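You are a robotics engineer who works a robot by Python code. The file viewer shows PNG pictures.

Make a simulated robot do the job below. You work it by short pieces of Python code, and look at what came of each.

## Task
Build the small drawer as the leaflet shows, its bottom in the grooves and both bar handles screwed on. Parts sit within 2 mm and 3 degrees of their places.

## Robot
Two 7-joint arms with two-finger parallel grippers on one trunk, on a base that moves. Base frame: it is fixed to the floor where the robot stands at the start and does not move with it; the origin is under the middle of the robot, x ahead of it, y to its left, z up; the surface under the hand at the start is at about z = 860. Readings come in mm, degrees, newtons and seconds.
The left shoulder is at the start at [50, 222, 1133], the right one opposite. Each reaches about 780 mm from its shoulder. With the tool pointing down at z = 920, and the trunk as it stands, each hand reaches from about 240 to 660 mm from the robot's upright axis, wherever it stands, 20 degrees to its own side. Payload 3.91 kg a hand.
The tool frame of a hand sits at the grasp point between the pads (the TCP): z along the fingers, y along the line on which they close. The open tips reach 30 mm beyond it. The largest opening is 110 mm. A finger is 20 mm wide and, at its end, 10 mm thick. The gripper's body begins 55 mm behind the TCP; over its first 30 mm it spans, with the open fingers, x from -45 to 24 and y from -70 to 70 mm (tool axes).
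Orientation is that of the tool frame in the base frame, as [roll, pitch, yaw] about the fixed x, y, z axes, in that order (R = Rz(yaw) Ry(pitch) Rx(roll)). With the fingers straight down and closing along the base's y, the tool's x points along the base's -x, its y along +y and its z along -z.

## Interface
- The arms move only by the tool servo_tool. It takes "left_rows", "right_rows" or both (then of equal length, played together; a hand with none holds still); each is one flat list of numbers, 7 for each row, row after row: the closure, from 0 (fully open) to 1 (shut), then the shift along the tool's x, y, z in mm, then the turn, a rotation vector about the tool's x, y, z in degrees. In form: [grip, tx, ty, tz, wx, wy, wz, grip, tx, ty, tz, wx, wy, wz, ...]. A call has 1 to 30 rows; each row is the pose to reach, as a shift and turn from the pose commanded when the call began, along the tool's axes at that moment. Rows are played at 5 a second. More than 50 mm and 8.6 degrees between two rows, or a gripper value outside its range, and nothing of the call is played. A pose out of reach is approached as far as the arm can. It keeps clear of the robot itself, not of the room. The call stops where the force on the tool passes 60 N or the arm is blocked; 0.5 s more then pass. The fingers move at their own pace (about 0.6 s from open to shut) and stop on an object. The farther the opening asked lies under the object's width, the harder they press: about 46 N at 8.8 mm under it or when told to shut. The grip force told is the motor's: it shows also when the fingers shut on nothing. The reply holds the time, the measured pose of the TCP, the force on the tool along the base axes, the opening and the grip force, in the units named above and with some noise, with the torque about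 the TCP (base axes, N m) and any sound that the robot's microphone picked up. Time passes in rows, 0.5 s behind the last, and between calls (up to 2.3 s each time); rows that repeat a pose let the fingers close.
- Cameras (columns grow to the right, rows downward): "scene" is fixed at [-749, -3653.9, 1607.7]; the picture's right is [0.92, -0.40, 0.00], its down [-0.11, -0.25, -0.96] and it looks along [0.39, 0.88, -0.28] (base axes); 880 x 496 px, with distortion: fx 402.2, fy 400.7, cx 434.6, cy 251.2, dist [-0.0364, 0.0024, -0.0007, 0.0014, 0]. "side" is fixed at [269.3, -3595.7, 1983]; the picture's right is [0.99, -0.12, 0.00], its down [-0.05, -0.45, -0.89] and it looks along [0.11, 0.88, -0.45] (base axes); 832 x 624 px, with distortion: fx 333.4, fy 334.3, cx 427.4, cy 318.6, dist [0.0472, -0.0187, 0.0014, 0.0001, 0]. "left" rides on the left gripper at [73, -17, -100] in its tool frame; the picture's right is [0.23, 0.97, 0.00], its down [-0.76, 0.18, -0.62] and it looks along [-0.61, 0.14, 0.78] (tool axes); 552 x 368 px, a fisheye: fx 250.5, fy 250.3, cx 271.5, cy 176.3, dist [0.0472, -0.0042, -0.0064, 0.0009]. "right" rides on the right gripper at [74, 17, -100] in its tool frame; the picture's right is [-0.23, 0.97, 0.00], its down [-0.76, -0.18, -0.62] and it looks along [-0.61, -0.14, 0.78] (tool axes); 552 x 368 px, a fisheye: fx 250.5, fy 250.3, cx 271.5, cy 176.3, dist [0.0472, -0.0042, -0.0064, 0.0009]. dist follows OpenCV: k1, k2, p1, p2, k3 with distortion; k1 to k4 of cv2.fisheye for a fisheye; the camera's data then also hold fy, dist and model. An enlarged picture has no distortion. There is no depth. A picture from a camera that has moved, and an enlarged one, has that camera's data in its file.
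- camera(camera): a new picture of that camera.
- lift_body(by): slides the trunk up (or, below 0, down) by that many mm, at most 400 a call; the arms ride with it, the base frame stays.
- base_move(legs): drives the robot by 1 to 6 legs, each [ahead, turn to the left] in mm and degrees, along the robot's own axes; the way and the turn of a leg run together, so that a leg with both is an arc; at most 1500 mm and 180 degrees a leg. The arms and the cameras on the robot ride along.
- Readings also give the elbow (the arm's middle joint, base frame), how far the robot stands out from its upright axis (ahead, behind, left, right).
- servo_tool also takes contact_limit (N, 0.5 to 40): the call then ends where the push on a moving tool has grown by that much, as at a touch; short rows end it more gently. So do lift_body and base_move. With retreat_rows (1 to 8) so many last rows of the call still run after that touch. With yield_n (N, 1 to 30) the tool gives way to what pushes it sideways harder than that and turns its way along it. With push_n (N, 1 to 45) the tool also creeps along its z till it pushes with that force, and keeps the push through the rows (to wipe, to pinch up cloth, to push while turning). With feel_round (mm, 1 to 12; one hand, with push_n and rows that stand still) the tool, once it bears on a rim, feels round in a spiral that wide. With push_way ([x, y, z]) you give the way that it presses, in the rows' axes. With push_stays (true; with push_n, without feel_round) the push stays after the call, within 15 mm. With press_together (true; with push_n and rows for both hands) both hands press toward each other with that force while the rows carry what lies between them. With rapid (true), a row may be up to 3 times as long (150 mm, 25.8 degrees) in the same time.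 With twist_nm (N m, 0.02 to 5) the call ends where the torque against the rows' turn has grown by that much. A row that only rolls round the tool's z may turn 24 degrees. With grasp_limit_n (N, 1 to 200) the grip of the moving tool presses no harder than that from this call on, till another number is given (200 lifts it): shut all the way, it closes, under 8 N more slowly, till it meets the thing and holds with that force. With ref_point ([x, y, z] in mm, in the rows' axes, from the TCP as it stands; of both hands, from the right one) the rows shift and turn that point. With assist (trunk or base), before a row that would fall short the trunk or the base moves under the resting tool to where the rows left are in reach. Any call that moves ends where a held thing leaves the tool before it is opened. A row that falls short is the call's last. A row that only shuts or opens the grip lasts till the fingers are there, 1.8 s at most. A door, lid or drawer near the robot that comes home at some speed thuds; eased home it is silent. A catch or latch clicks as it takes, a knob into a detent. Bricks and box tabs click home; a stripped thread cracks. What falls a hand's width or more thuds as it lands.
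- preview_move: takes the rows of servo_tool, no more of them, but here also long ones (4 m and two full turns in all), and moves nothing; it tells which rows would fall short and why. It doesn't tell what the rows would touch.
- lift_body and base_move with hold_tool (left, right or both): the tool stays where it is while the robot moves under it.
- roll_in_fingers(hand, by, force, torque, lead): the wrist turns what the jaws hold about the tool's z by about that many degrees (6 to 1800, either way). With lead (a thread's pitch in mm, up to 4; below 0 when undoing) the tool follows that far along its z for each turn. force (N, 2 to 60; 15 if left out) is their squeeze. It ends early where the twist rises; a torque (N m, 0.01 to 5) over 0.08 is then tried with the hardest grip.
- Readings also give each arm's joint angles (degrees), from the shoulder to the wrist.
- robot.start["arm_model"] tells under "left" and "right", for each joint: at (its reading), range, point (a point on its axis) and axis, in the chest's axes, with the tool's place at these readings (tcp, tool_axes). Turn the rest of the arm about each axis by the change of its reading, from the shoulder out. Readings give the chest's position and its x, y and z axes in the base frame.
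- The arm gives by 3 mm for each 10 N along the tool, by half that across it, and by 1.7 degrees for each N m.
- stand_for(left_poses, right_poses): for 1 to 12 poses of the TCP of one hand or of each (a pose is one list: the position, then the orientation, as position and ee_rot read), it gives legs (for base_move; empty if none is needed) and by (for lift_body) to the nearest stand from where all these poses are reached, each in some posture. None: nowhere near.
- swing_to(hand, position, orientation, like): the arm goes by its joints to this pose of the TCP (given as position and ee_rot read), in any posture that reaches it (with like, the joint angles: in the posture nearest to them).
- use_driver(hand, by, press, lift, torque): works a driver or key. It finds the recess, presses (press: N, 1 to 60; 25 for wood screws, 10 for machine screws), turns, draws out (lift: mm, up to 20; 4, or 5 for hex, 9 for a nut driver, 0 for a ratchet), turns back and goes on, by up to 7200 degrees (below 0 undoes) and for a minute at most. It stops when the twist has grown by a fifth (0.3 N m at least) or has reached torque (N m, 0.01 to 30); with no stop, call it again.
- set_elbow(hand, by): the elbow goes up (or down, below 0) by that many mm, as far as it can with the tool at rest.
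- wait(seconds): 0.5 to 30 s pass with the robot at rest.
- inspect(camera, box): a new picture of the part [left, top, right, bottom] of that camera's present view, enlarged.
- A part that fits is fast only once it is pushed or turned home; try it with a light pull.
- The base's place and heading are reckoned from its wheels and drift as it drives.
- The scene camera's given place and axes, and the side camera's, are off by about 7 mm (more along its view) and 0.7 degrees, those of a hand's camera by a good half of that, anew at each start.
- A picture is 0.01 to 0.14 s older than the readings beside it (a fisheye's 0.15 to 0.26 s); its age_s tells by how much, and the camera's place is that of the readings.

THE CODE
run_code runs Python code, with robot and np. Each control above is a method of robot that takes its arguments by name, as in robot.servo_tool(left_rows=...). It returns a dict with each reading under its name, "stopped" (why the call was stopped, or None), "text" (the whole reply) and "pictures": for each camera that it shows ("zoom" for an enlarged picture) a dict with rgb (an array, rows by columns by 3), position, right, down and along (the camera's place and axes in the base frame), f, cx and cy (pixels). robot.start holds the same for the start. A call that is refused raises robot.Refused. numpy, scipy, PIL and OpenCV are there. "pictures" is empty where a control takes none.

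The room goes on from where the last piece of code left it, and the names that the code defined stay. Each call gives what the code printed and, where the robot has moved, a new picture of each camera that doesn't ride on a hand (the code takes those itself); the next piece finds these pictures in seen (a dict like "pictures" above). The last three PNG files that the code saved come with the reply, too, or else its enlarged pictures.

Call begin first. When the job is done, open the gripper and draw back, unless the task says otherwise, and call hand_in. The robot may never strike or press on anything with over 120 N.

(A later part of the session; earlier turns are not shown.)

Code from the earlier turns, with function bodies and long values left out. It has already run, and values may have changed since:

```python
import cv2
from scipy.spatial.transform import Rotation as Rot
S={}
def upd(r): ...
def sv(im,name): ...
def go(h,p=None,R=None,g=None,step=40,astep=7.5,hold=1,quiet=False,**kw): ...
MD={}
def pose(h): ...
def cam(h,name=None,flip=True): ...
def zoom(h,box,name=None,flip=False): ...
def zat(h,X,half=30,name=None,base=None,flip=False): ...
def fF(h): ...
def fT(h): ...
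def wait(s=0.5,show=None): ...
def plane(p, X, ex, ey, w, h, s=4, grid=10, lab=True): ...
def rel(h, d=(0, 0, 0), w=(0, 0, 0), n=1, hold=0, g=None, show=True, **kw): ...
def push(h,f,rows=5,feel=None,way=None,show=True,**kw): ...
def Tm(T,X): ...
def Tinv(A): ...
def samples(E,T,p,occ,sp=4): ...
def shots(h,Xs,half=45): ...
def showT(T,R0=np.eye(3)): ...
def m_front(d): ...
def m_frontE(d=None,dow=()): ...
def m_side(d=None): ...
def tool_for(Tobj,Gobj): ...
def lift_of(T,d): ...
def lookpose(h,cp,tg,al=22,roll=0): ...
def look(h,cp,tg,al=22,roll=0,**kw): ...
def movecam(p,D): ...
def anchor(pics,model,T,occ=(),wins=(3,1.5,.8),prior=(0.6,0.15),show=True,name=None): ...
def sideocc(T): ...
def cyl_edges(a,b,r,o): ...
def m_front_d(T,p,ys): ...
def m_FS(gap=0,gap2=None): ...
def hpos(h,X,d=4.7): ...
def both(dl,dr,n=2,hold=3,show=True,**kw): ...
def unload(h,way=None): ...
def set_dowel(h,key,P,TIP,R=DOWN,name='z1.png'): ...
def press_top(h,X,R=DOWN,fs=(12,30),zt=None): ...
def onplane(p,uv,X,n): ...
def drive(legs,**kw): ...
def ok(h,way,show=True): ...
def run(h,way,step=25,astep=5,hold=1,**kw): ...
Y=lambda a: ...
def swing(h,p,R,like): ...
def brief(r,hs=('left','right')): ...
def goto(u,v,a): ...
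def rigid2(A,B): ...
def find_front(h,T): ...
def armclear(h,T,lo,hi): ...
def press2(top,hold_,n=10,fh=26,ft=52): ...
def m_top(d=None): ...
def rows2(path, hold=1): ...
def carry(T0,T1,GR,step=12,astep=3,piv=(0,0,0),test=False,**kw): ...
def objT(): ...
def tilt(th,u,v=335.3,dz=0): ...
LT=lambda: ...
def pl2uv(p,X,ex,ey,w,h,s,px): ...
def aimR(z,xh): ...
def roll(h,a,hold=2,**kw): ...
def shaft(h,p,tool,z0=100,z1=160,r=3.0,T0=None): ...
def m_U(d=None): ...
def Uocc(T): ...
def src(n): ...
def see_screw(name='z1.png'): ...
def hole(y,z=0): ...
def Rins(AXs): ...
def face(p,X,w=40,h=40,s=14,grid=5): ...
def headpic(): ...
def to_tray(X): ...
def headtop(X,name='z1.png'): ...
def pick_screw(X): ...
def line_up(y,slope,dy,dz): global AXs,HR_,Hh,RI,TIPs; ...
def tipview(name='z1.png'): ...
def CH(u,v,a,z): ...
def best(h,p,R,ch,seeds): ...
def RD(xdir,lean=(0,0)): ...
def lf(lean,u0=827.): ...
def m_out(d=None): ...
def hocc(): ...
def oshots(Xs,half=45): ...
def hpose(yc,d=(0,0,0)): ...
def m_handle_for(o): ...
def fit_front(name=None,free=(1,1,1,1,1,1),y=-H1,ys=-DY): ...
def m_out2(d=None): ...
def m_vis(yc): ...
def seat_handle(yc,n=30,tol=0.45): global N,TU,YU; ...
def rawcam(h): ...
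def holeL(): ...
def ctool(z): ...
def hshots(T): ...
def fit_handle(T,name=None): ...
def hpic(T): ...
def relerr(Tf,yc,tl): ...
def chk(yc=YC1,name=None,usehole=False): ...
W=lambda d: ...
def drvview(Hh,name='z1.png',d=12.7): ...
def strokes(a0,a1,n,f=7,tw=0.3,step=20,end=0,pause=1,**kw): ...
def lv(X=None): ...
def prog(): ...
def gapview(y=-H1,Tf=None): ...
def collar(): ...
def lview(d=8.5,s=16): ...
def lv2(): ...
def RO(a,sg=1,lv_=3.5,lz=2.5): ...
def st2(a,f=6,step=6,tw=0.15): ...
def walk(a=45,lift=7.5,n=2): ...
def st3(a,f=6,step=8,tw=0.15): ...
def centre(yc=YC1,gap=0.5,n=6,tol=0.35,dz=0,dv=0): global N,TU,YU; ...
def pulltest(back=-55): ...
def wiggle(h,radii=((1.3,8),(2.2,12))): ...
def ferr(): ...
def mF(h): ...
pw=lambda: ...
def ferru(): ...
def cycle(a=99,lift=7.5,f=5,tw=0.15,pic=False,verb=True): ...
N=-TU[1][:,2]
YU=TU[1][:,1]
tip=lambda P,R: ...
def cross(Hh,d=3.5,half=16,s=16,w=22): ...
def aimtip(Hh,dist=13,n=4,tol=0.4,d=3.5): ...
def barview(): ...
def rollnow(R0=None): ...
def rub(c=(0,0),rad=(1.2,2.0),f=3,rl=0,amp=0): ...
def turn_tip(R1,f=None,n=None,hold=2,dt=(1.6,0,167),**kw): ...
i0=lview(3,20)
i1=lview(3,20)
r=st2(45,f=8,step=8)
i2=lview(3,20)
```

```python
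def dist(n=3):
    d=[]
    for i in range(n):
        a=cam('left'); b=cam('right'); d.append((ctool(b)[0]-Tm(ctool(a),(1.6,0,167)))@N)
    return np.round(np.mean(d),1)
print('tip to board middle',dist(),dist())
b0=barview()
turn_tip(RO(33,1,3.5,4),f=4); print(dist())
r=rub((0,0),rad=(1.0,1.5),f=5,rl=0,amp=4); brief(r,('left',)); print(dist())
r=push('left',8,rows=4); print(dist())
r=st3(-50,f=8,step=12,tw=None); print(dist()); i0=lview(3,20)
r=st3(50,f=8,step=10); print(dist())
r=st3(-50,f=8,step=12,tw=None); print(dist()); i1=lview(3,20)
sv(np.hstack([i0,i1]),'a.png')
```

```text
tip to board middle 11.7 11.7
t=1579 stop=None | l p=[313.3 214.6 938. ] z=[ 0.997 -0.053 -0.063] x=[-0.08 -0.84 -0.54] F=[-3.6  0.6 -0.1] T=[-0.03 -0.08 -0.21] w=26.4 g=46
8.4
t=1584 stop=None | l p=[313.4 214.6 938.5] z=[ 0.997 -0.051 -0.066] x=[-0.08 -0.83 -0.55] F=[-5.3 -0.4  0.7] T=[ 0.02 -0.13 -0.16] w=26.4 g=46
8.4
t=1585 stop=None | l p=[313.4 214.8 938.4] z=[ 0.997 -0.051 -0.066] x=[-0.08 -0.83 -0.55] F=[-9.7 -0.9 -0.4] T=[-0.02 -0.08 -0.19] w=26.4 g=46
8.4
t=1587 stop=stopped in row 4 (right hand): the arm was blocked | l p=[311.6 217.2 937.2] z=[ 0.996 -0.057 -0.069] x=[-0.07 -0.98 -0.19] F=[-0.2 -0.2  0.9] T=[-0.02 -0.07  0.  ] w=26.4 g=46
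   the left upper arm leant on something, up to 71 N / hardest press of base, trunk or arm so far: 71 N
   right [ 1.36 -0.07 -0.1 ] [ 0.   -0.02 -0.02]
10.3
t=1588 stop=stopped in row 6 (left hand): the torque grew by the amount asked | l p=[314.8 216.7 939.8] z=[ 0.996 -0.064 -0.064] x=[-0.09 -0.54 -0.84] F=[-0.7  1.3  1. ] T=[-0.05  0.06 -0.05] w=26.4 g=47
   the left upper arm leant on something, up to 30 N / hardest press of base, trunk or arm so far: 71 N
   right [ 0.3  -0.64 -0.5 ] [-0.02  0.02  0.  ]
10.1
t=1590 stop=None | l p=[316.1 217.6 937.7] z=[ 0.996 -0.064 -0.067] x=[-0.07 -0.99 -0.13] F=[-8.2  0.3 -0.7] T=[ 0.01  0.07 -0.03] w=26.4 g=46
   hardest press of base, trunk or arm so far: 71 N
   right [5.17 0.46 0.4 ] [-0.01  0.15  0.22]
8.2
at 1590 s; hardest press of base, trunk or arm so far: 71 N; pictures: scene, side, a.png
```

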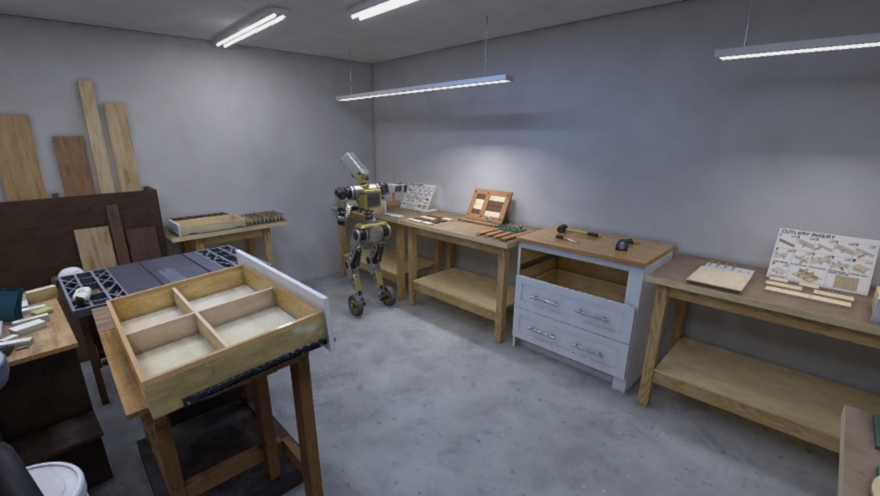

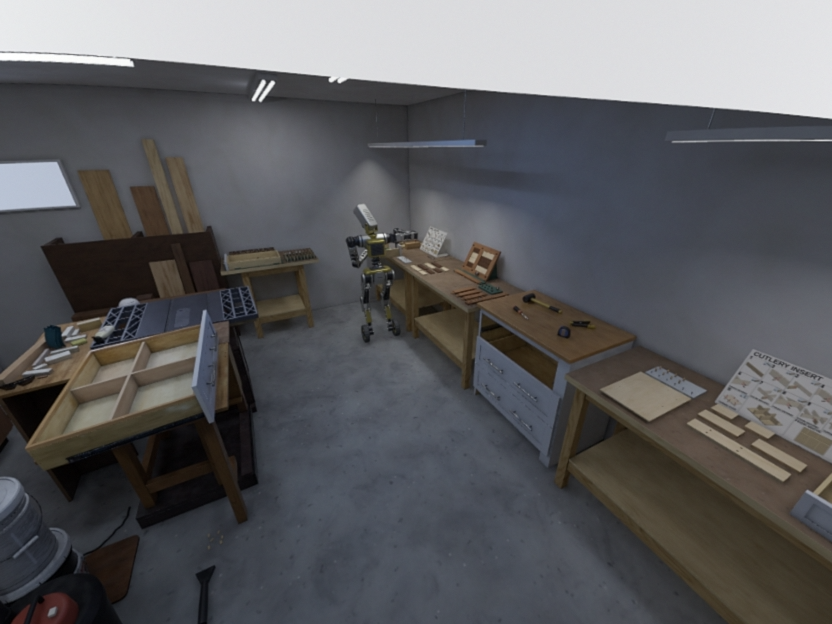

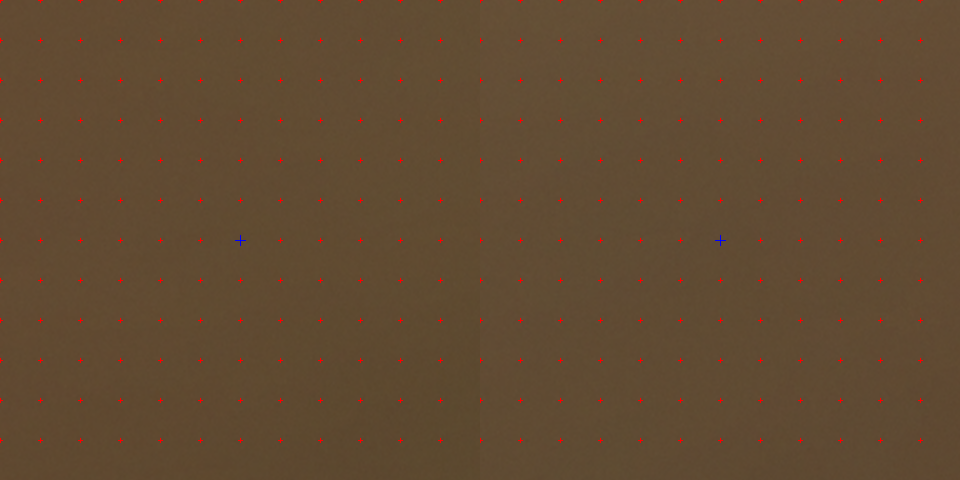

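```python
r=wait(0.5); print(r['text']); print(rollnow(RO(0,1,3.5,4)))
print(MD['left']['rg'])
zoom('side',[335,200,425,290],'a.png'); zoom('scene',[320,165,420,245],'b.png'); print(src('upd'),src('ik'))
```

```text
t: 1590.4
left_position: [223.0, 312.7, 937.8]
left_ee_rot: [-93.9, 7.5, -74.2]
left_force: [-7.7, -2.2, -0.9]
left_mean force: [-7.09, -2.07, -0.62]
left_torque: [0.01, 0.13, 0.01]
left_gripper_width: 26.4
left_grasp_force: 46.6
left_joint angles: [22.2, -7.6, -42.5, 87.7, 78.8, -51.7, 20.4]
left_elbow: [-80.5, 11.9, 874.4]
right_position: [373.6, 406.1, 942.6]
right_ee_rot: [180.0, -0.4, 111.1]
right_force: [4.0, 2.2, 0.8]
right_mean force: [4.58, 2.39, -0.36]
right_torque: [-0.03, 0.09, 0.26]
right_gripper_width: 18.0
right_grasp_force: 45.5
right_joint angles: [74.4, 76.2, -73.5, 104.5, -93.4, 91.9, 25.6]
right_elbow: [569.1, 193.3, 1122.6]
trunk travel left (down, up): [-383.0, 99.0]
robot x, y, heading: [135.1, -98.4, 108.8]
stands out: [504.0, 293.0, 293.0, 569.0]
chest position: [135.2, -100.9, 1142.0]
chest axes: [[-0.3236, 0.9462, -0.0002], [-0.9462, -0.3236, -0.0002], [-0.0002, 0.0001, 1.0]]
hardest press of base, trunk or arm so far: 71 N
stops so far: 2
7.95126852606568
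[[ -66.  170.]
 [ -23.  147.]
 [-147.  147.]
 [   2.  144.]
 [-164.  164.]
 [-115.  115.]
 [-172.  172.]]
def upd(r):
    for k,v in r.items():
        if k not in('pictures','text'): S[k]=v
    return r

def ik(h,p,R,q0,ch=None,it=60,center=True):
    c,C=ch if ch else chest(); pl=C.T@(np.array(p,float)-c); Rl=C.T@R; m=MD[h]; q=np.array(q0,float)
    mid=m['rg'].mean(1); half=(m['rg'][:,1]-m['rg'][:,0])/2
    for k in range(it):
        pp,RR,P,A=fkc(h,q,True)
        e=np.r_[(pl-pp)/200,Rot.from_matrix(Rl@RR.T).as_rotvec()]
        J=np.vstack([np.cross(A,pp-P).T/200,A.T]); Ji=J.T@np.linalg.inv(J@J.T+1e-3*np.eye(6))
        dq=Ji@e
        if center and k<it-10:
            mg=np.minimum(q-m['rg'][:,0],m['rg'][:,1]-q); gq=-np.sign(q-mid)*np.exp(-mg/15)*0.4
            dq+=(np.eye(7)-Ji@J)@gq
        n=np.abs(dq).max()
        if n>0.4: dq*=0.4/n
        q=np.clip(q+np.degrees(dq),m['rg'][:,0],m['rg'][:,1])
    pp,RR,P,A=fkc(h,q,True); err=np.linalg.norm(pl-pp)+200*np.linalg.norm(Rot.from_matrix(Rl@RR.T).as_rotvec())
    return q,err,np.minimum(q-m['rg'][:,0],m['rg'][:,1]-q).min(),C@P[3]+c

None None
at 1590 s; hardest press of base, trunk or arm so far: 71 N; pictures: scene, side, a.png, b.png
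```

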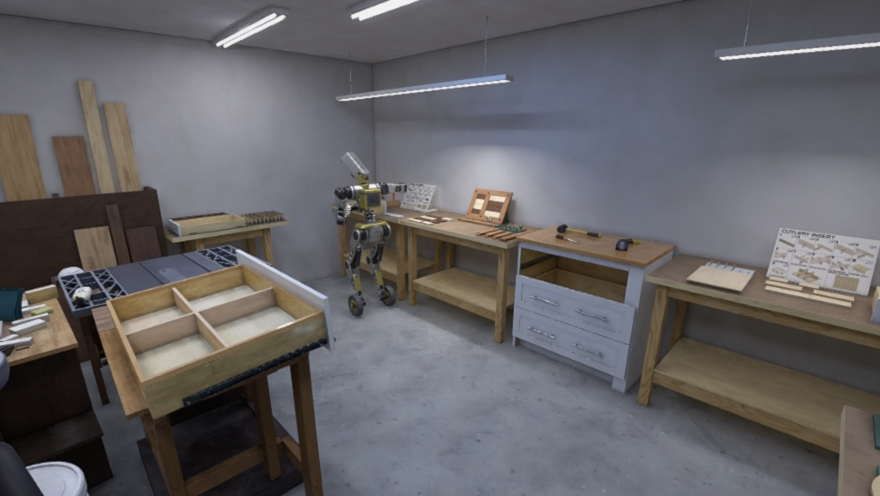

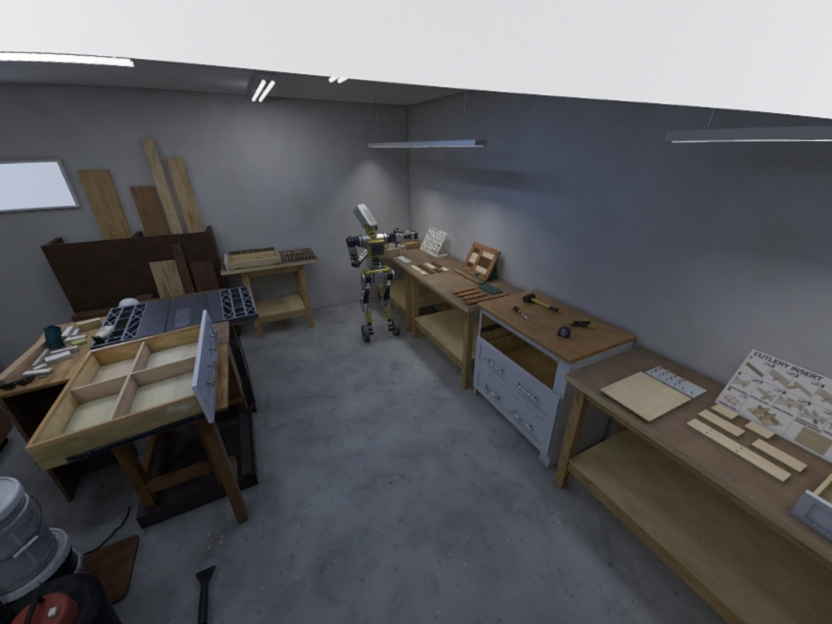

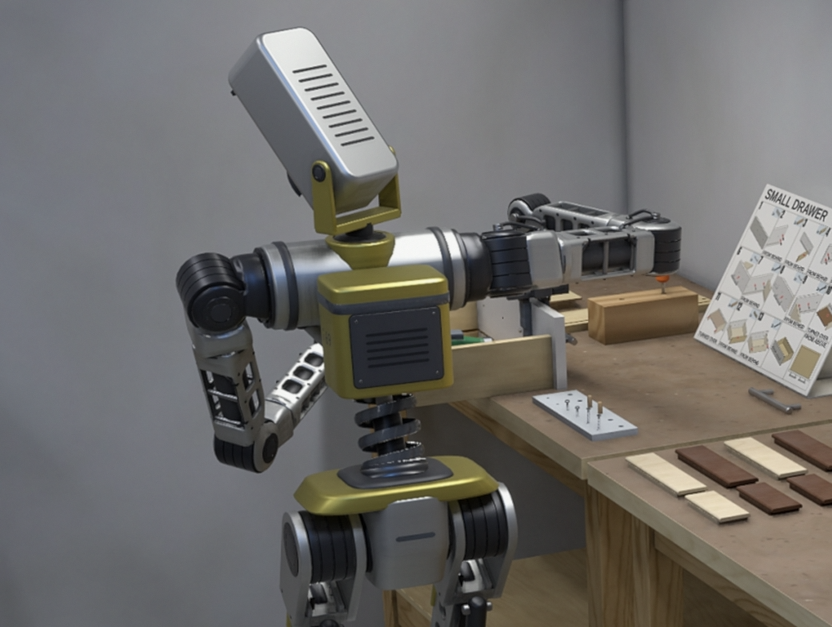

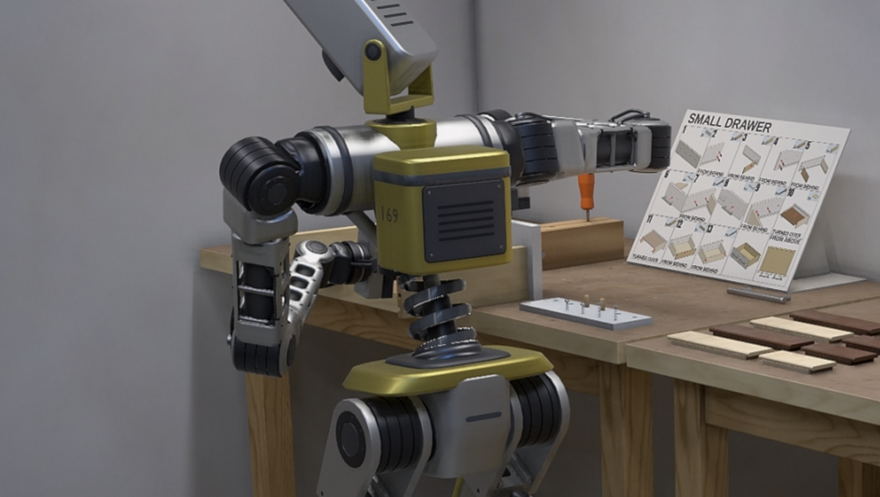

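```python
class Halt(Exception): pass
def upd(r):
    for k,v in r.items():
        if k not in('pictures','text'): S[k]=v
    if 'leant on' in r.get('text',''): print(r['text']); raise Halt('arm leant on something')
    return r
def elbow(h,by):
    r=upd(robot.set_elbow(hand=h,by=float(by))); brief(r,(h,)); print(S[h+'_joint angles'],S[h+'_elbow']); return r
elbow('left',30); print(dist())
```

```text
t=1591 stop=None | l p=[316.8 218.2 937. ] z=[ 0.996 -0.062 -0.067] x=[-0.07 -0.99 -0.13] F=[-6.9  0.8 -0.9] T=[-0.02  0.12  0.08] w=26.4 g=46
   hardest press of base, trunk or arm so far: 71 N
[35.7, 3.1, -60.6, 87.8, 95.8, -33.9, 21.8] [-151.3, 47.4, 903.0]
9.3
at 1591 s; hardest press of base, trunk or arm so far: 71 N; pictures: scene, side
```

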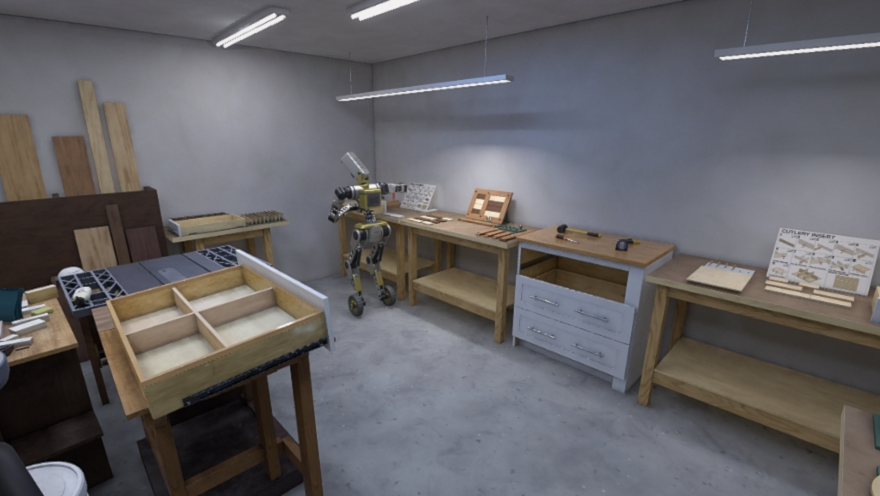

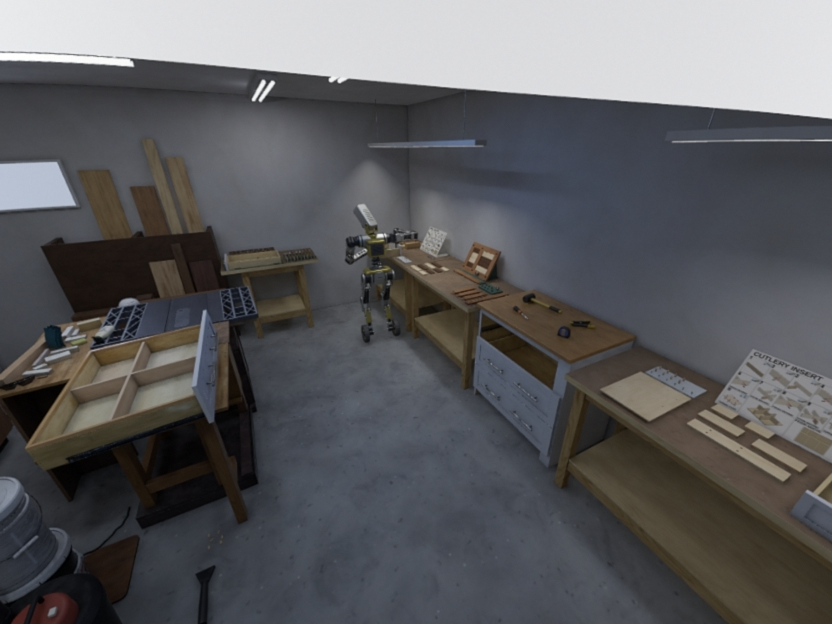

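```python
elbow('left',20)
R35=RO(0,1,3.5,4)
def ratchet(a0,a1,n=2,f=8,tw=0.2,R0=None,step=17):
    c=rollnow(R35 if R0 is None else R0)
    r=strokes(a0-c,a1-c,n,f=f,tw=tw,step=step,end=None,pause=1)
    j=S['left_joint angles']; print('t%.0f'%r['t'],(r['stopped'] or '')[-45:],'roll %.0f'%rollnow(R35 if R0 is None else R0),'j2 %.1f j6 %.0f j7 %.0f'%(j[1],j[5],j[6]),'FL',fF('left'),'TL',fT('left'),'FR',fF('right'),'d',dist(2),[x for x in r['text'].split('\n') if 'sound' in x or 'hear' in x])
    return r
b1=barview()
r=ratchet(-15,36,1); r=ratchet(-15,36,2)
sv(np.vstack([b0,b1,barview()]),'a.png')
```

```text
t=1592 stop=None | l p=[316.9 218.3 937.3] z=[ 0.995 -0.064 -0.071] x=[-0.07 -0.99 -0.13] F=[-7.   0.5 -1.5] T=[0.02 0.16 0.02] w=26.4 g=46
   hardest press of base, trunk or arm so far: 71 N
[42.0, 6.1, -68.6, 87.8, 105.4, -26.9, 19.2] [-168.2, 63.4, 923.2]
t1594  roll 36 j2 4.5 j6 -31 j7 -8 FL [-8.07  0.92 -0.1 ] TL [ 0.   -0.02 -0.03] FR [6.48 0.84 0.7 ] d 7.9 []
t1598  roll 36 j2 3.1 j6 -34 j7 -6 FL [-7.05  0.22 -0.1 ] TL [ 0.    0.01 -0.03] FR [ 5.36  0.39 -0.4 ] d 7.5 []
at 1598 s; hardest press of base, trunk or arm so far: 71 N; pictures: scene, side, a.png
```

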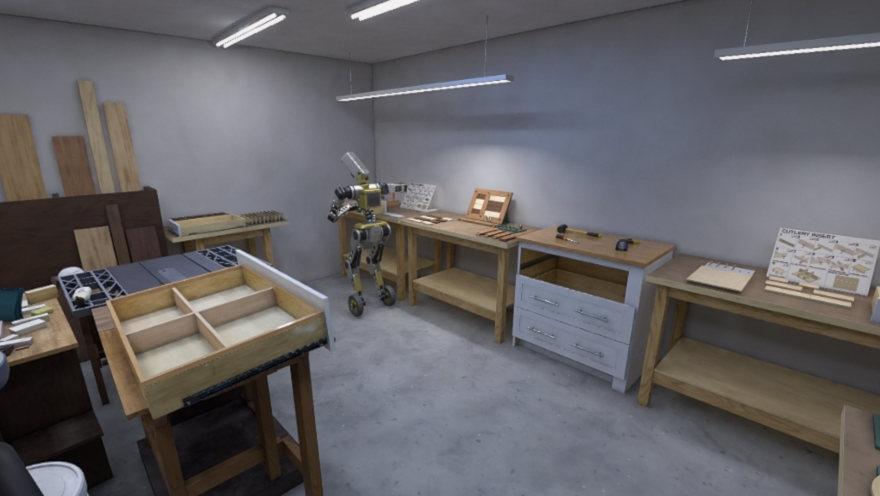

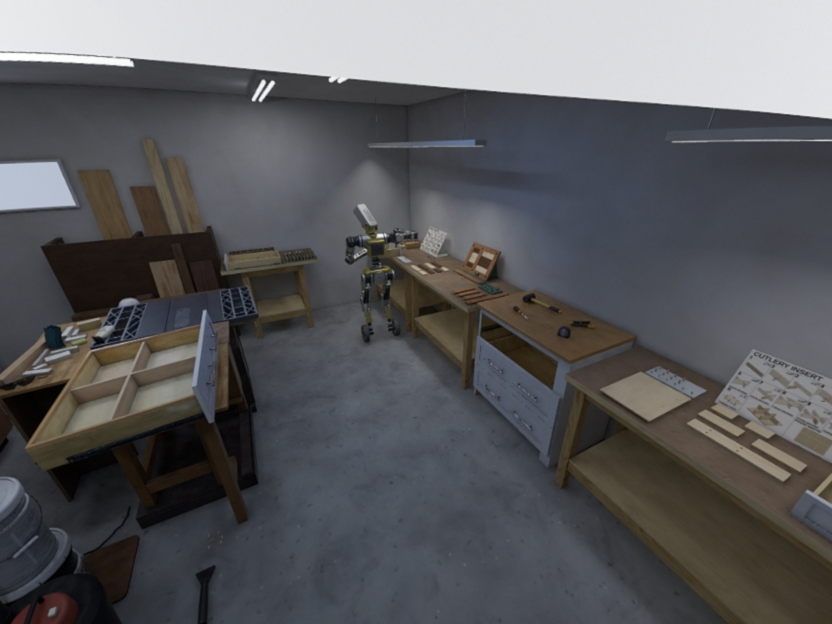

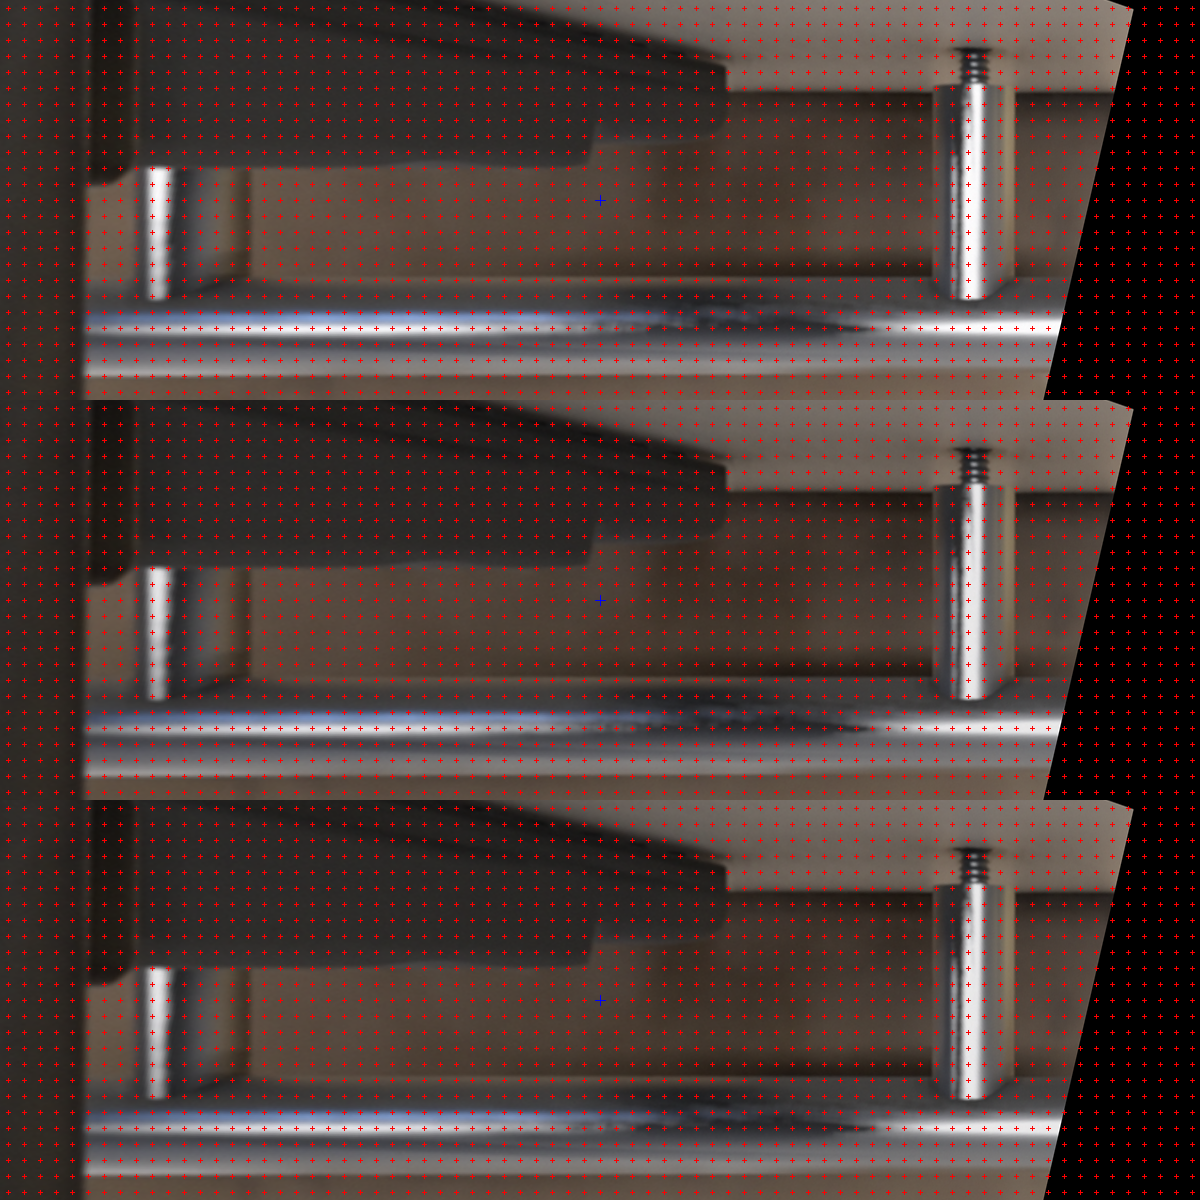

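```python
def bar_edge(sg=1):
    b=cam('right'); tl=ctool(b); z=zat('right',Tm(tl,(0,38*sg,19)),95,base=b); s=8
    im=plane(z,Tm(tl,(0,28*sg,19)),tl[1][:,0],tl[1][:,1]*sg,150,50,s,0).astype(np.float32); out=[]
    xs=np.arange(-58,50,6)
    for x in xs:
        c=int((x+75)*s); p=cv2.GaussianBlur(im[:,c-16:c+16].mean(1)[:,None,:],(0,0),1.5)[:,0]; g=np.linalg.norm(np.gradient(p,axis=0),axis=1)
        bl=p[:,2]-p[:,0]; lo,hi=int((40-3)*s),int((52-3)*s)
        # last place where the bar's grey gives way to the bench's brown
        k=hi
        while k>lo and bl[k]<-12: k-=1
        k=k-6+int(np.argmax(g[k-6:k+9])); out.append(k/s+3)
    out=np.array(out); A=np.polyfit(xs,out,1); m=np.abs(out-np.polyval(A,xs))<0.4
    if m.sum()>6: A=np.polyfit(xs[m],out[m],1)
    return np.round(np.polyval(A,[-48,48])-45,2),int(m.sum())
print(bar_edge(),bar_edge())
def keep_elbow(jmin=0,by=30):
    if S['left_joint angles'][1]<jmin: upd(robot.set_elbow(hand='left',by=float(by)))
for i in range(5):
    keep_elbow(1); r=ratchet(-15,36,3); print('   ',bar_edge())
    if r['stopped']: break
sv(barview(),'a.png')
```

```text
(array([4.88, 4.3 ]), 17) (array([4.91, 4.26]), 17)
t1603  roll 36 j2 0.8 j6 -38 j7 -6 FL [-8.01 -0.07  1.  ] TL [-0.01  0.04 -0.02] FR [5.72 0.79 0.  ] d 9.1 []
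    (array([4.71, 4.32]), 16)
t1609  roll 36 j2 3.3 j6 -34 j7 -7 FL [-9.39 -0.95 -0.2 ] TL [-0.02 -0.02 -0.13] FR [7.34 1.16 0.3 ] d 9.1 []
    (array([4.49, 3.91]), 18)
t1614  roll 36 j2 1.3 j6 -37 j7 -7 FL [-8.84 -0.61  0.3 ] TL [-0.03 -0.08 -0.1 ] FR [7.61 0.74 0.1 ] d 8.7 []
    (array([4.33, 3.64]), 18)
t1619  roll 36 j2 -0.3 j6 -40 j7 -6 FL [-8.86 -0.07  0.5 ] TL [ 0.   -0.02 -0.16] FR [ 6.6  0.9 -0.4] d 9.0 []
    (array([4.11, 3.56]), 17)
t1625  roll 36 j2 3.0 j6 -34 j7 -7 FL [-7.11  0.35  0.7 ] TL [-0.   -0.06  0.01] FR [7.07 0.72 0.3 ] d 7.7 []
    (array([3.87, 3.27]), 17)
at 1625 s; hardest press of base, trunk or arm so far: 71 N; pictures: scene, side, a.png
```

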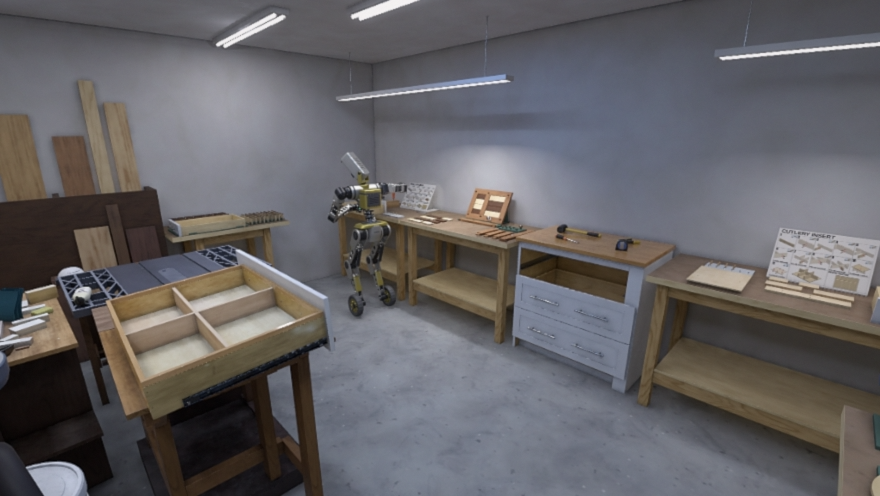

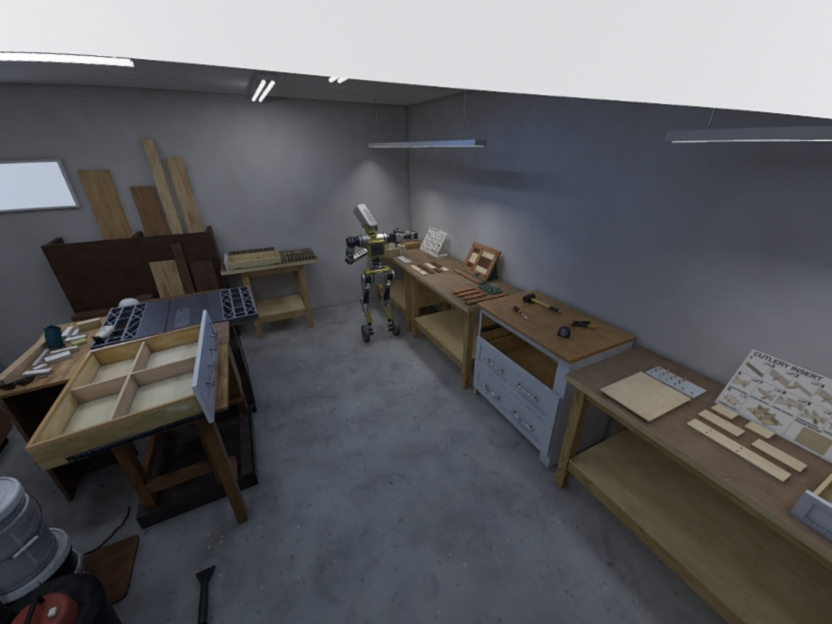

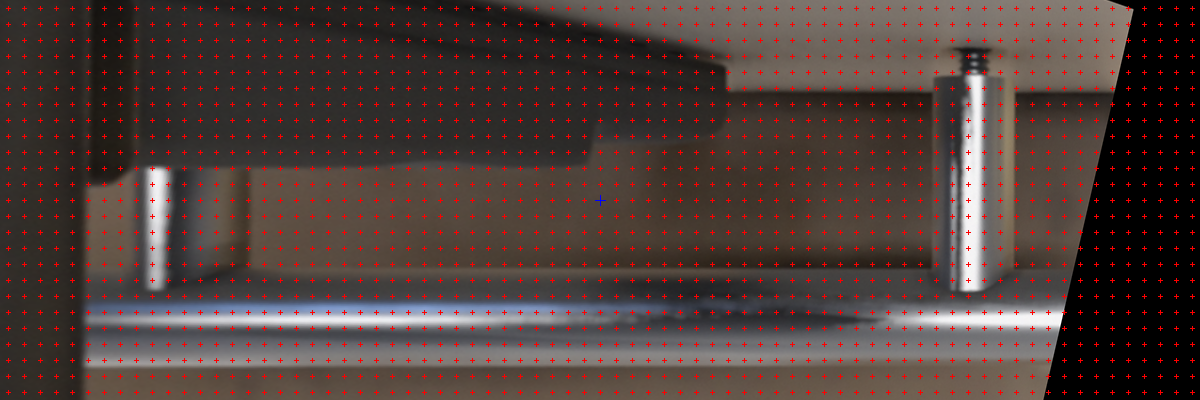

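```python
for i in range(14):
    keep_elbow(1); r=ratchet(-16,37,3); e=bar_edge(); print('   ',e)
    if r['stopped'] or e[0][0]<1.6: break
sv(barview(),'a.png')
```

```text
t1632  roll 37 j2 1.1 j6 -38 j7 -7 FL [-8.57  0.14  0.8 ] TL [ 0.   -0.05  0.02] FR [7.44 0.27 0.4 ] d 8.1 []
    (array([3.68, 3.02]), 17)
t1638  roll 37 j2 -0.5 j6 -40 j7 -7 FL [-7.48  0.49 -0.1 ] TL [ 0.   -0.08 -0.02] FR [ 7.39 -0.45 -0.3 ] d 9.1 []
    (array([3.39, 2.97]), 17)
t1645  roll 37 j2 2.9 j6 -34 j7 -7 FL [-7.52  0.4   0.  ] TL [-0.03 -0.11  0.02] FR [ 7.05 -0.22 -0.1 ] d 8.0 []
    (array([3.19, 2.56]), 17)
t1651  roll 37 j2 0.9 j6 -38 j7 -7 FL [-7.99 -0.6   0.4 ] TL [-0.01 -0.03 -0.05] FR [ 8.69  0.77 -0.6 ] d 9.1 []
    (array([2.94, 2.31]), 17)
t1659  roll 37 j2 3.6 j6 -33 j7 -8 FL [-7.9   0.22 -0.2 ] TL [-0.01 -0.08 -0.09] FR [8.23 0.09 0.6 ] d 8.9 []
    (array([2.73, 2.02]), 18)
t1665  roll 37 j2 1.5 j6 -37 j7 -6 FL [-7.05  0.22 -0.2 ] TL [ 0.   -0.02 -0.04] FR [ 7.24 -0.29  1.2 ] d 8.1 []
    (array([2.39, 2.16]), 16)
t1671  roll 37 j2 -0.3 j6 -40 j7 -8 FL [-7.81  0.18  0.5 ] TL [-0.01 -0.09 -0.03] FR [ 8.18 -0.32  0.9 ] d 7.8 []
    (array([2.25, 1.52]), 18)
t1678  roll 37 j2 2.8 j6 -34 j7 -7 FL [-6.69  0.63  0.9 ] TL [-0.02 -0.1   0.03] FR [ 7.61 -0.43  0.6 ] d 9.7 []
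    (array([2.02, 1.27]), 18)
t1685  roll 37 j2 0.9 j6 -38 j7 -7 FL [-9.12  0.66  0.2 ] TL [-0.02 -0.06  0.  ] FR [ 8.41 -0.29  0.4 ] d 9.4 []
    (array([1.8 , 1.02]), 18)
t1692  roll 37 j2 3.3 j6 -33 j7 -8 FL [-8.02  0.47  0.7 ] TL [-0.02 -0.02 -0.06] FR [7.77 0.89 0.2 ] d 8.1 []
    (array([1.46, 1.2 ]), 16)
at 1692 s; hardest press of base, trunk or arm so far: 71 N; pictures: scene, side, a.png
```

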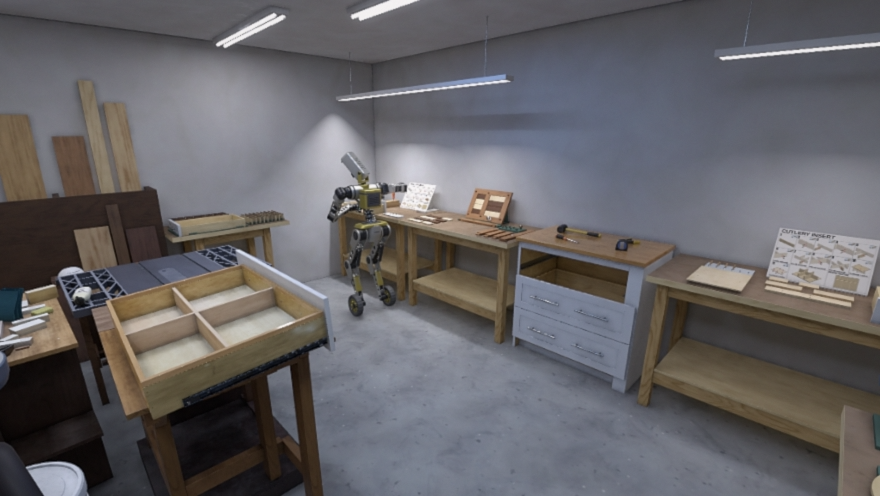

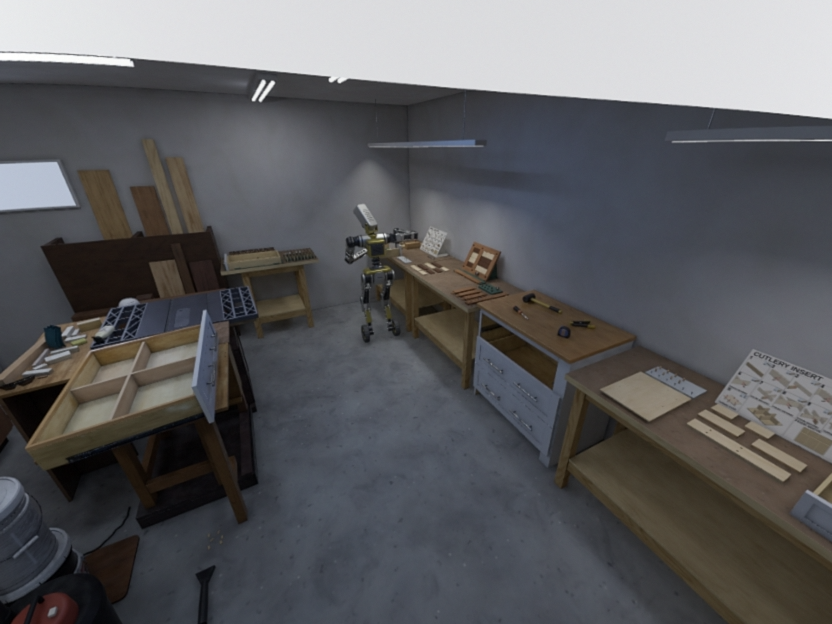

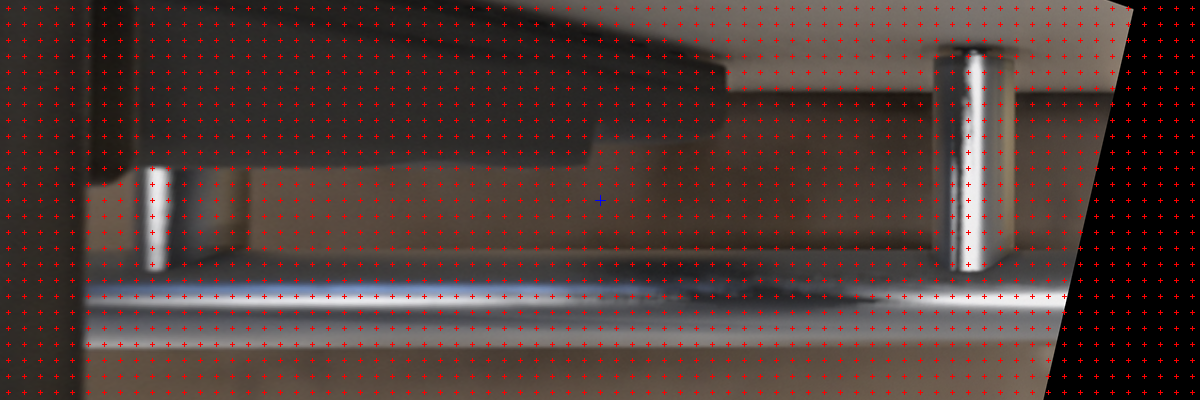

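```python
unload('left'); r=rel('left',-pose('left')[1][:,2]*42,n=4,hold=1)
def rhole(sx):
    ps=[]
    for i in range(3): ps.append(Tm(ctool(cam('right')),(sx,-9,19.5)))
    return np.mean(ps,0)
Hh=rhole(48); print(Hh)
R0i=RD((0,-1,0),(0,-0.02))
ok('left',[(tip(Hh-N*42,R0i),R0i),(tip(Hh,R0i),R0i)])
r=go('left',tip(Hh-N*42,R0i),R0i,step=20,astep=5,hold=1); print(S['left_joint angles'])
keep_elbow(1)
r=go('left',tip(Hh-N*24,R0i),R0i,step=20,hold=3,contact_limit=3)
e=aimtip(Hh,dist=16,d=6.8,tol=0.45); sv(cross.im,'a.png'); print(S['left_joint angles'])
```

```text
t=1695 stop=None | l p=[274.8 220.5 941. ] z=[ 0.996 -0.069 -0.063] x=[-0.09 -0.8  -0.59] F=[ 0.3 -0.7 -0.8] T=[0.03 0.03 0.03] w=26.4 g=47
   hardest press of base, trunk or arm so far: 71 N
[480.76 301.33 924.41]
every row is in reach
t=1697 stop=None | l p=[271.8 304.2 927.8] z=[ 1.     0.007 -0.021] x=[ 0.01 -1.    0.  ] F=[-0.3 -0.4 -0.8] T=[0.   0.03 0.02] w=26.4 g=46
   hardest press of base, trunk or arm so far: 71 N
[39.0, 5.0, -53.7, 74.8, 114.3, -39.8, 10.8]
t=1699 stop=None | l p=[289.5 301.9 925.6] z=[ 1.    -0.002 -0.016] x=[-0. -1.  0.] F=[ 0.5  0.1 -1.3] T=[0.04 0.03 0.  ] w=26.4 g=46
   hardest press of base, trunk or arm so far: 71 N
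cross q=0.82 ang 5  head-tip [16.5  -0.14  2.92]
cross q=0.79 ang 5  head-tip [17.66 -0.5  -0.68]
cross q=0.77 ang 5  head-tip [15.35 -0.5  -0.23]
cross q=0.67 ang 5  head-tip [13.95  0.06  0.01]
[39.6, 1.4, -53.8, 71.6, 113.6, -39.8, 10.2]
at 1704 s; hardest press of base, trunk or arm so far: 71 N; pictures: scene, side, a.png
```

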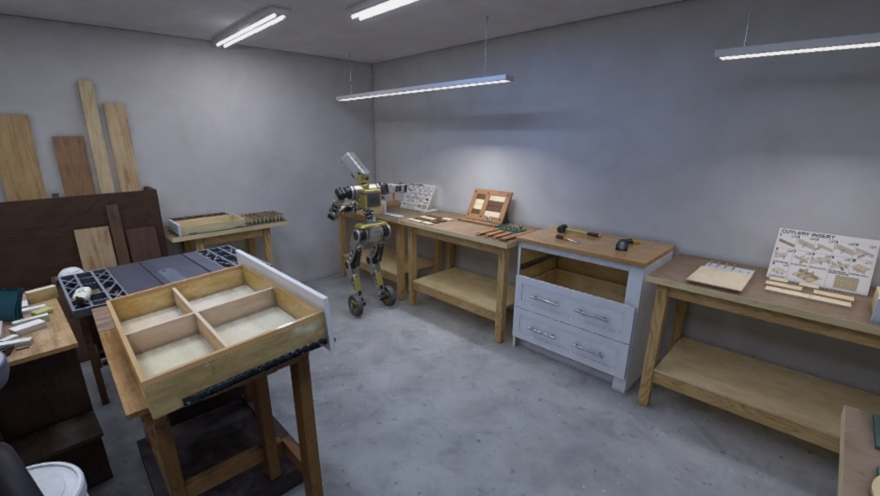

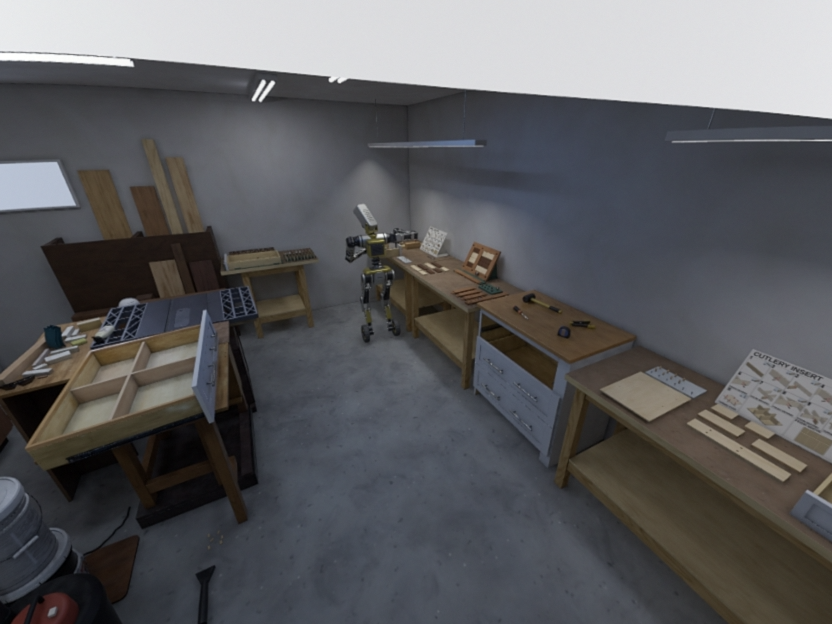

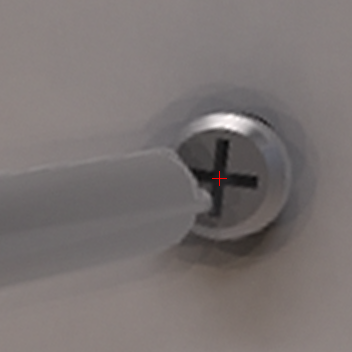

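```python
keep_elbow(3,25)
e=cross(Hh,6.8)
r=rel('left',W((e[0]-3,e[1],e[2])),n=2,hold=2,contact_limit=3)
r=push('left',3,rows=5); print(dist(),bar_edge()); i0=lview(4,16)
r=st3(50,f=4,step=4); print(dist(),bar_edge()); i1=lview(4,16)
r=st3(-100,f=5,step=6,tw=None); print(dist(),bar_edge()); i2=lview(4,16)
sv(np.hstack([i0,i1,i2]),'a.png'); print(S['left_joint angles'])
```

```text
cross q=0.54 ang 5  head-tip [14.35  0.54 -0.3 ]
t=1706 stop=None | l p=[304.  303.2 926.9] z=[ 1.    -0.    -0.016] x=[ 0. -1.  0.] F=[ 0.9  1.  -1.9] T=[0.02 0.05 0.03] w=26.4 g=46
   hardest press of base, trunk or arm so far: 71 N
t=1707 stop=None | l p=[309.1 301.9 928.6] z=[ 1.     0.005 -0.014] x=[ 0.01 -1.    0.  ] F=[-0.   0.8  0.1] T=[ 0.02 -0.01  0.16] w=26.4 g=46
   hardest press of base, trunk or arm so far: 71 N
14.3 (array([1.42, 1.15]), 16)
t=1710 stop=None | l p=[310.2 302.5 928.1] z=[ 1.    -0.    -0.006] x=[-0.   -0.65 -0.76] F=[-5.1  0.4  2.1] T=[-0.02 -0.38  0.08] w=26.4 g=46
   hardest press of base, trunk or arm so far: 71 N
   right [ 3.93 -0.9  -1.2 ] [0.04 0.09 0.14]
12.2 (array([1.59, 2.42]), 17)
t=1714 stop=None | l p=[310.1 303.4 924.7] z=[ 1.     0.001 -0.018] x=[ 0.01 -0.65  0.76] F=[-5.8 -0.1 -1. ] T=[0.01 0.11 0.06] w=26.4 g=46
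   hardest press of base, trunk or arm so far: 71 N
   right [ 3.78 -1.59 -0.5 ] [0.08 0.07 0.14]
12.2 (array([1.63, 2.9 ]), 18)
[48.7, 2.5, -68.5, 67.9, 134.7, -31.2, 49.7]
at 1714 s; hardest press of base, trunk or arm so far: 71 N; pictures: scene, side, a.png
```

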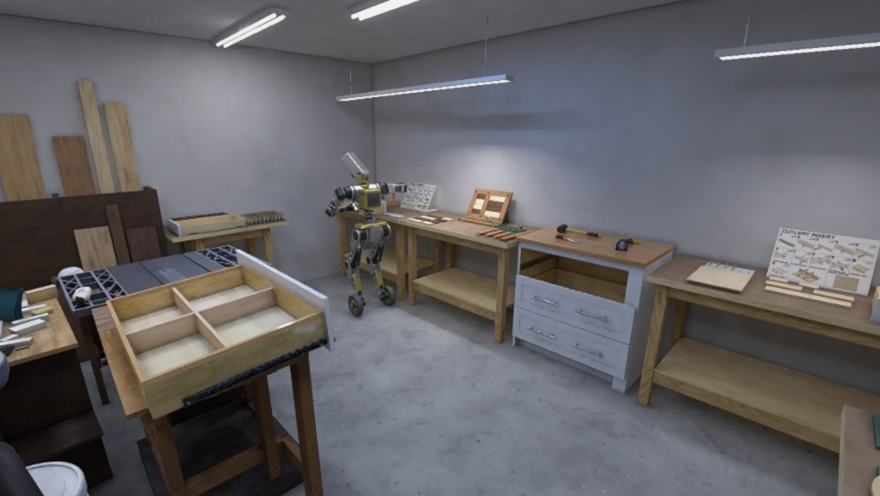

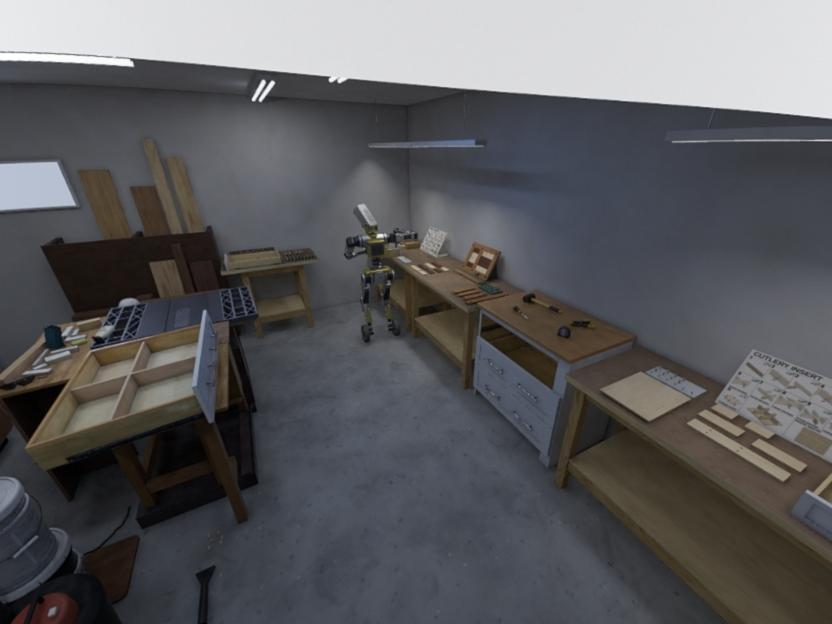

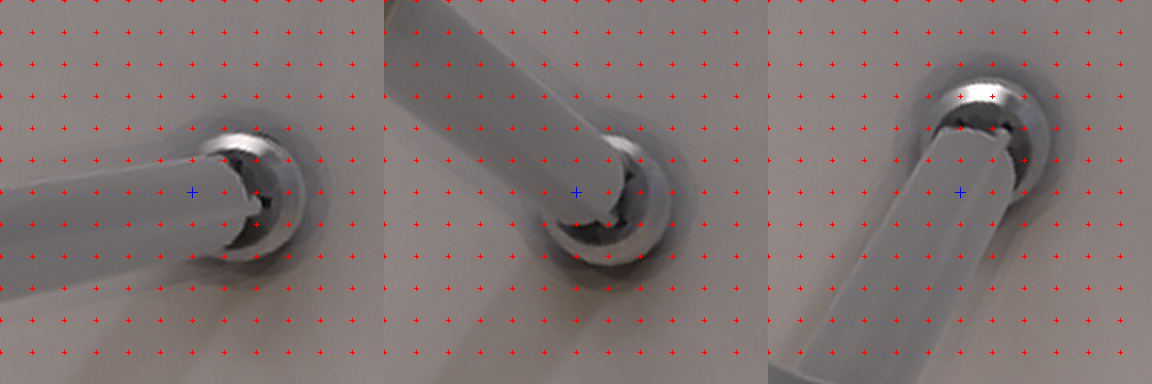

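```python
R35=R0i
for i in range(2):
    keep_elbow(0,20); r=ratchet(-60,70,1,f=9,step=18); print('   ',bar_edge()); 
i0=lview(4,16); r=st3(-45,f=9,step=12,tw=None); i1=lview(4,16)
sv(np.hstack([i0,i1]),'a.png'); sv(barview(),'b.png'); print(S['left_joint angles'])
```

```text
t1716  roll 70 j2 -5.1 j6 -43 j7 -60 FL [-8.91  0.37  1.5 ] TL [ 0.01 -0.41 -0.01] FR [ 4.3  -1.35  0.4 ] d 10.7 []
    (array([1.6 , 4.69]), 16)
t1721  roll 70 j2 -4.1 j6 -42 j7 -62 FL [-8.81 -0.52  1.7 ] TL [-0.02 -0.4  -0.12] FR [ 6.4   0.33 -0.2 ] d 11.6 []
    (array([1.6 , 4.74]), 16)
t=1723 stop=None | l p=[313.5 303.3 927.6] z=[ 1.     0.006 -0.005] x=[ 0.   -0.91 -0.42] F=[-8.4  0.5  0.9] T=[ 0.01 -0.35  0.14] w=26.4 g=46
   hardest press of base, trunk or arm so far: 71 N
   right [ 6.33 -1.03  0.2 ] [0.03 0.02 0.03]
[40.2, -2.6, -53.9, 67.3, 113.9, -38.9, -17.2]
at 1723 s; hardest press of base, trunk or arm so far: 71 N; pictures: scene, side, a.png, b.png
```

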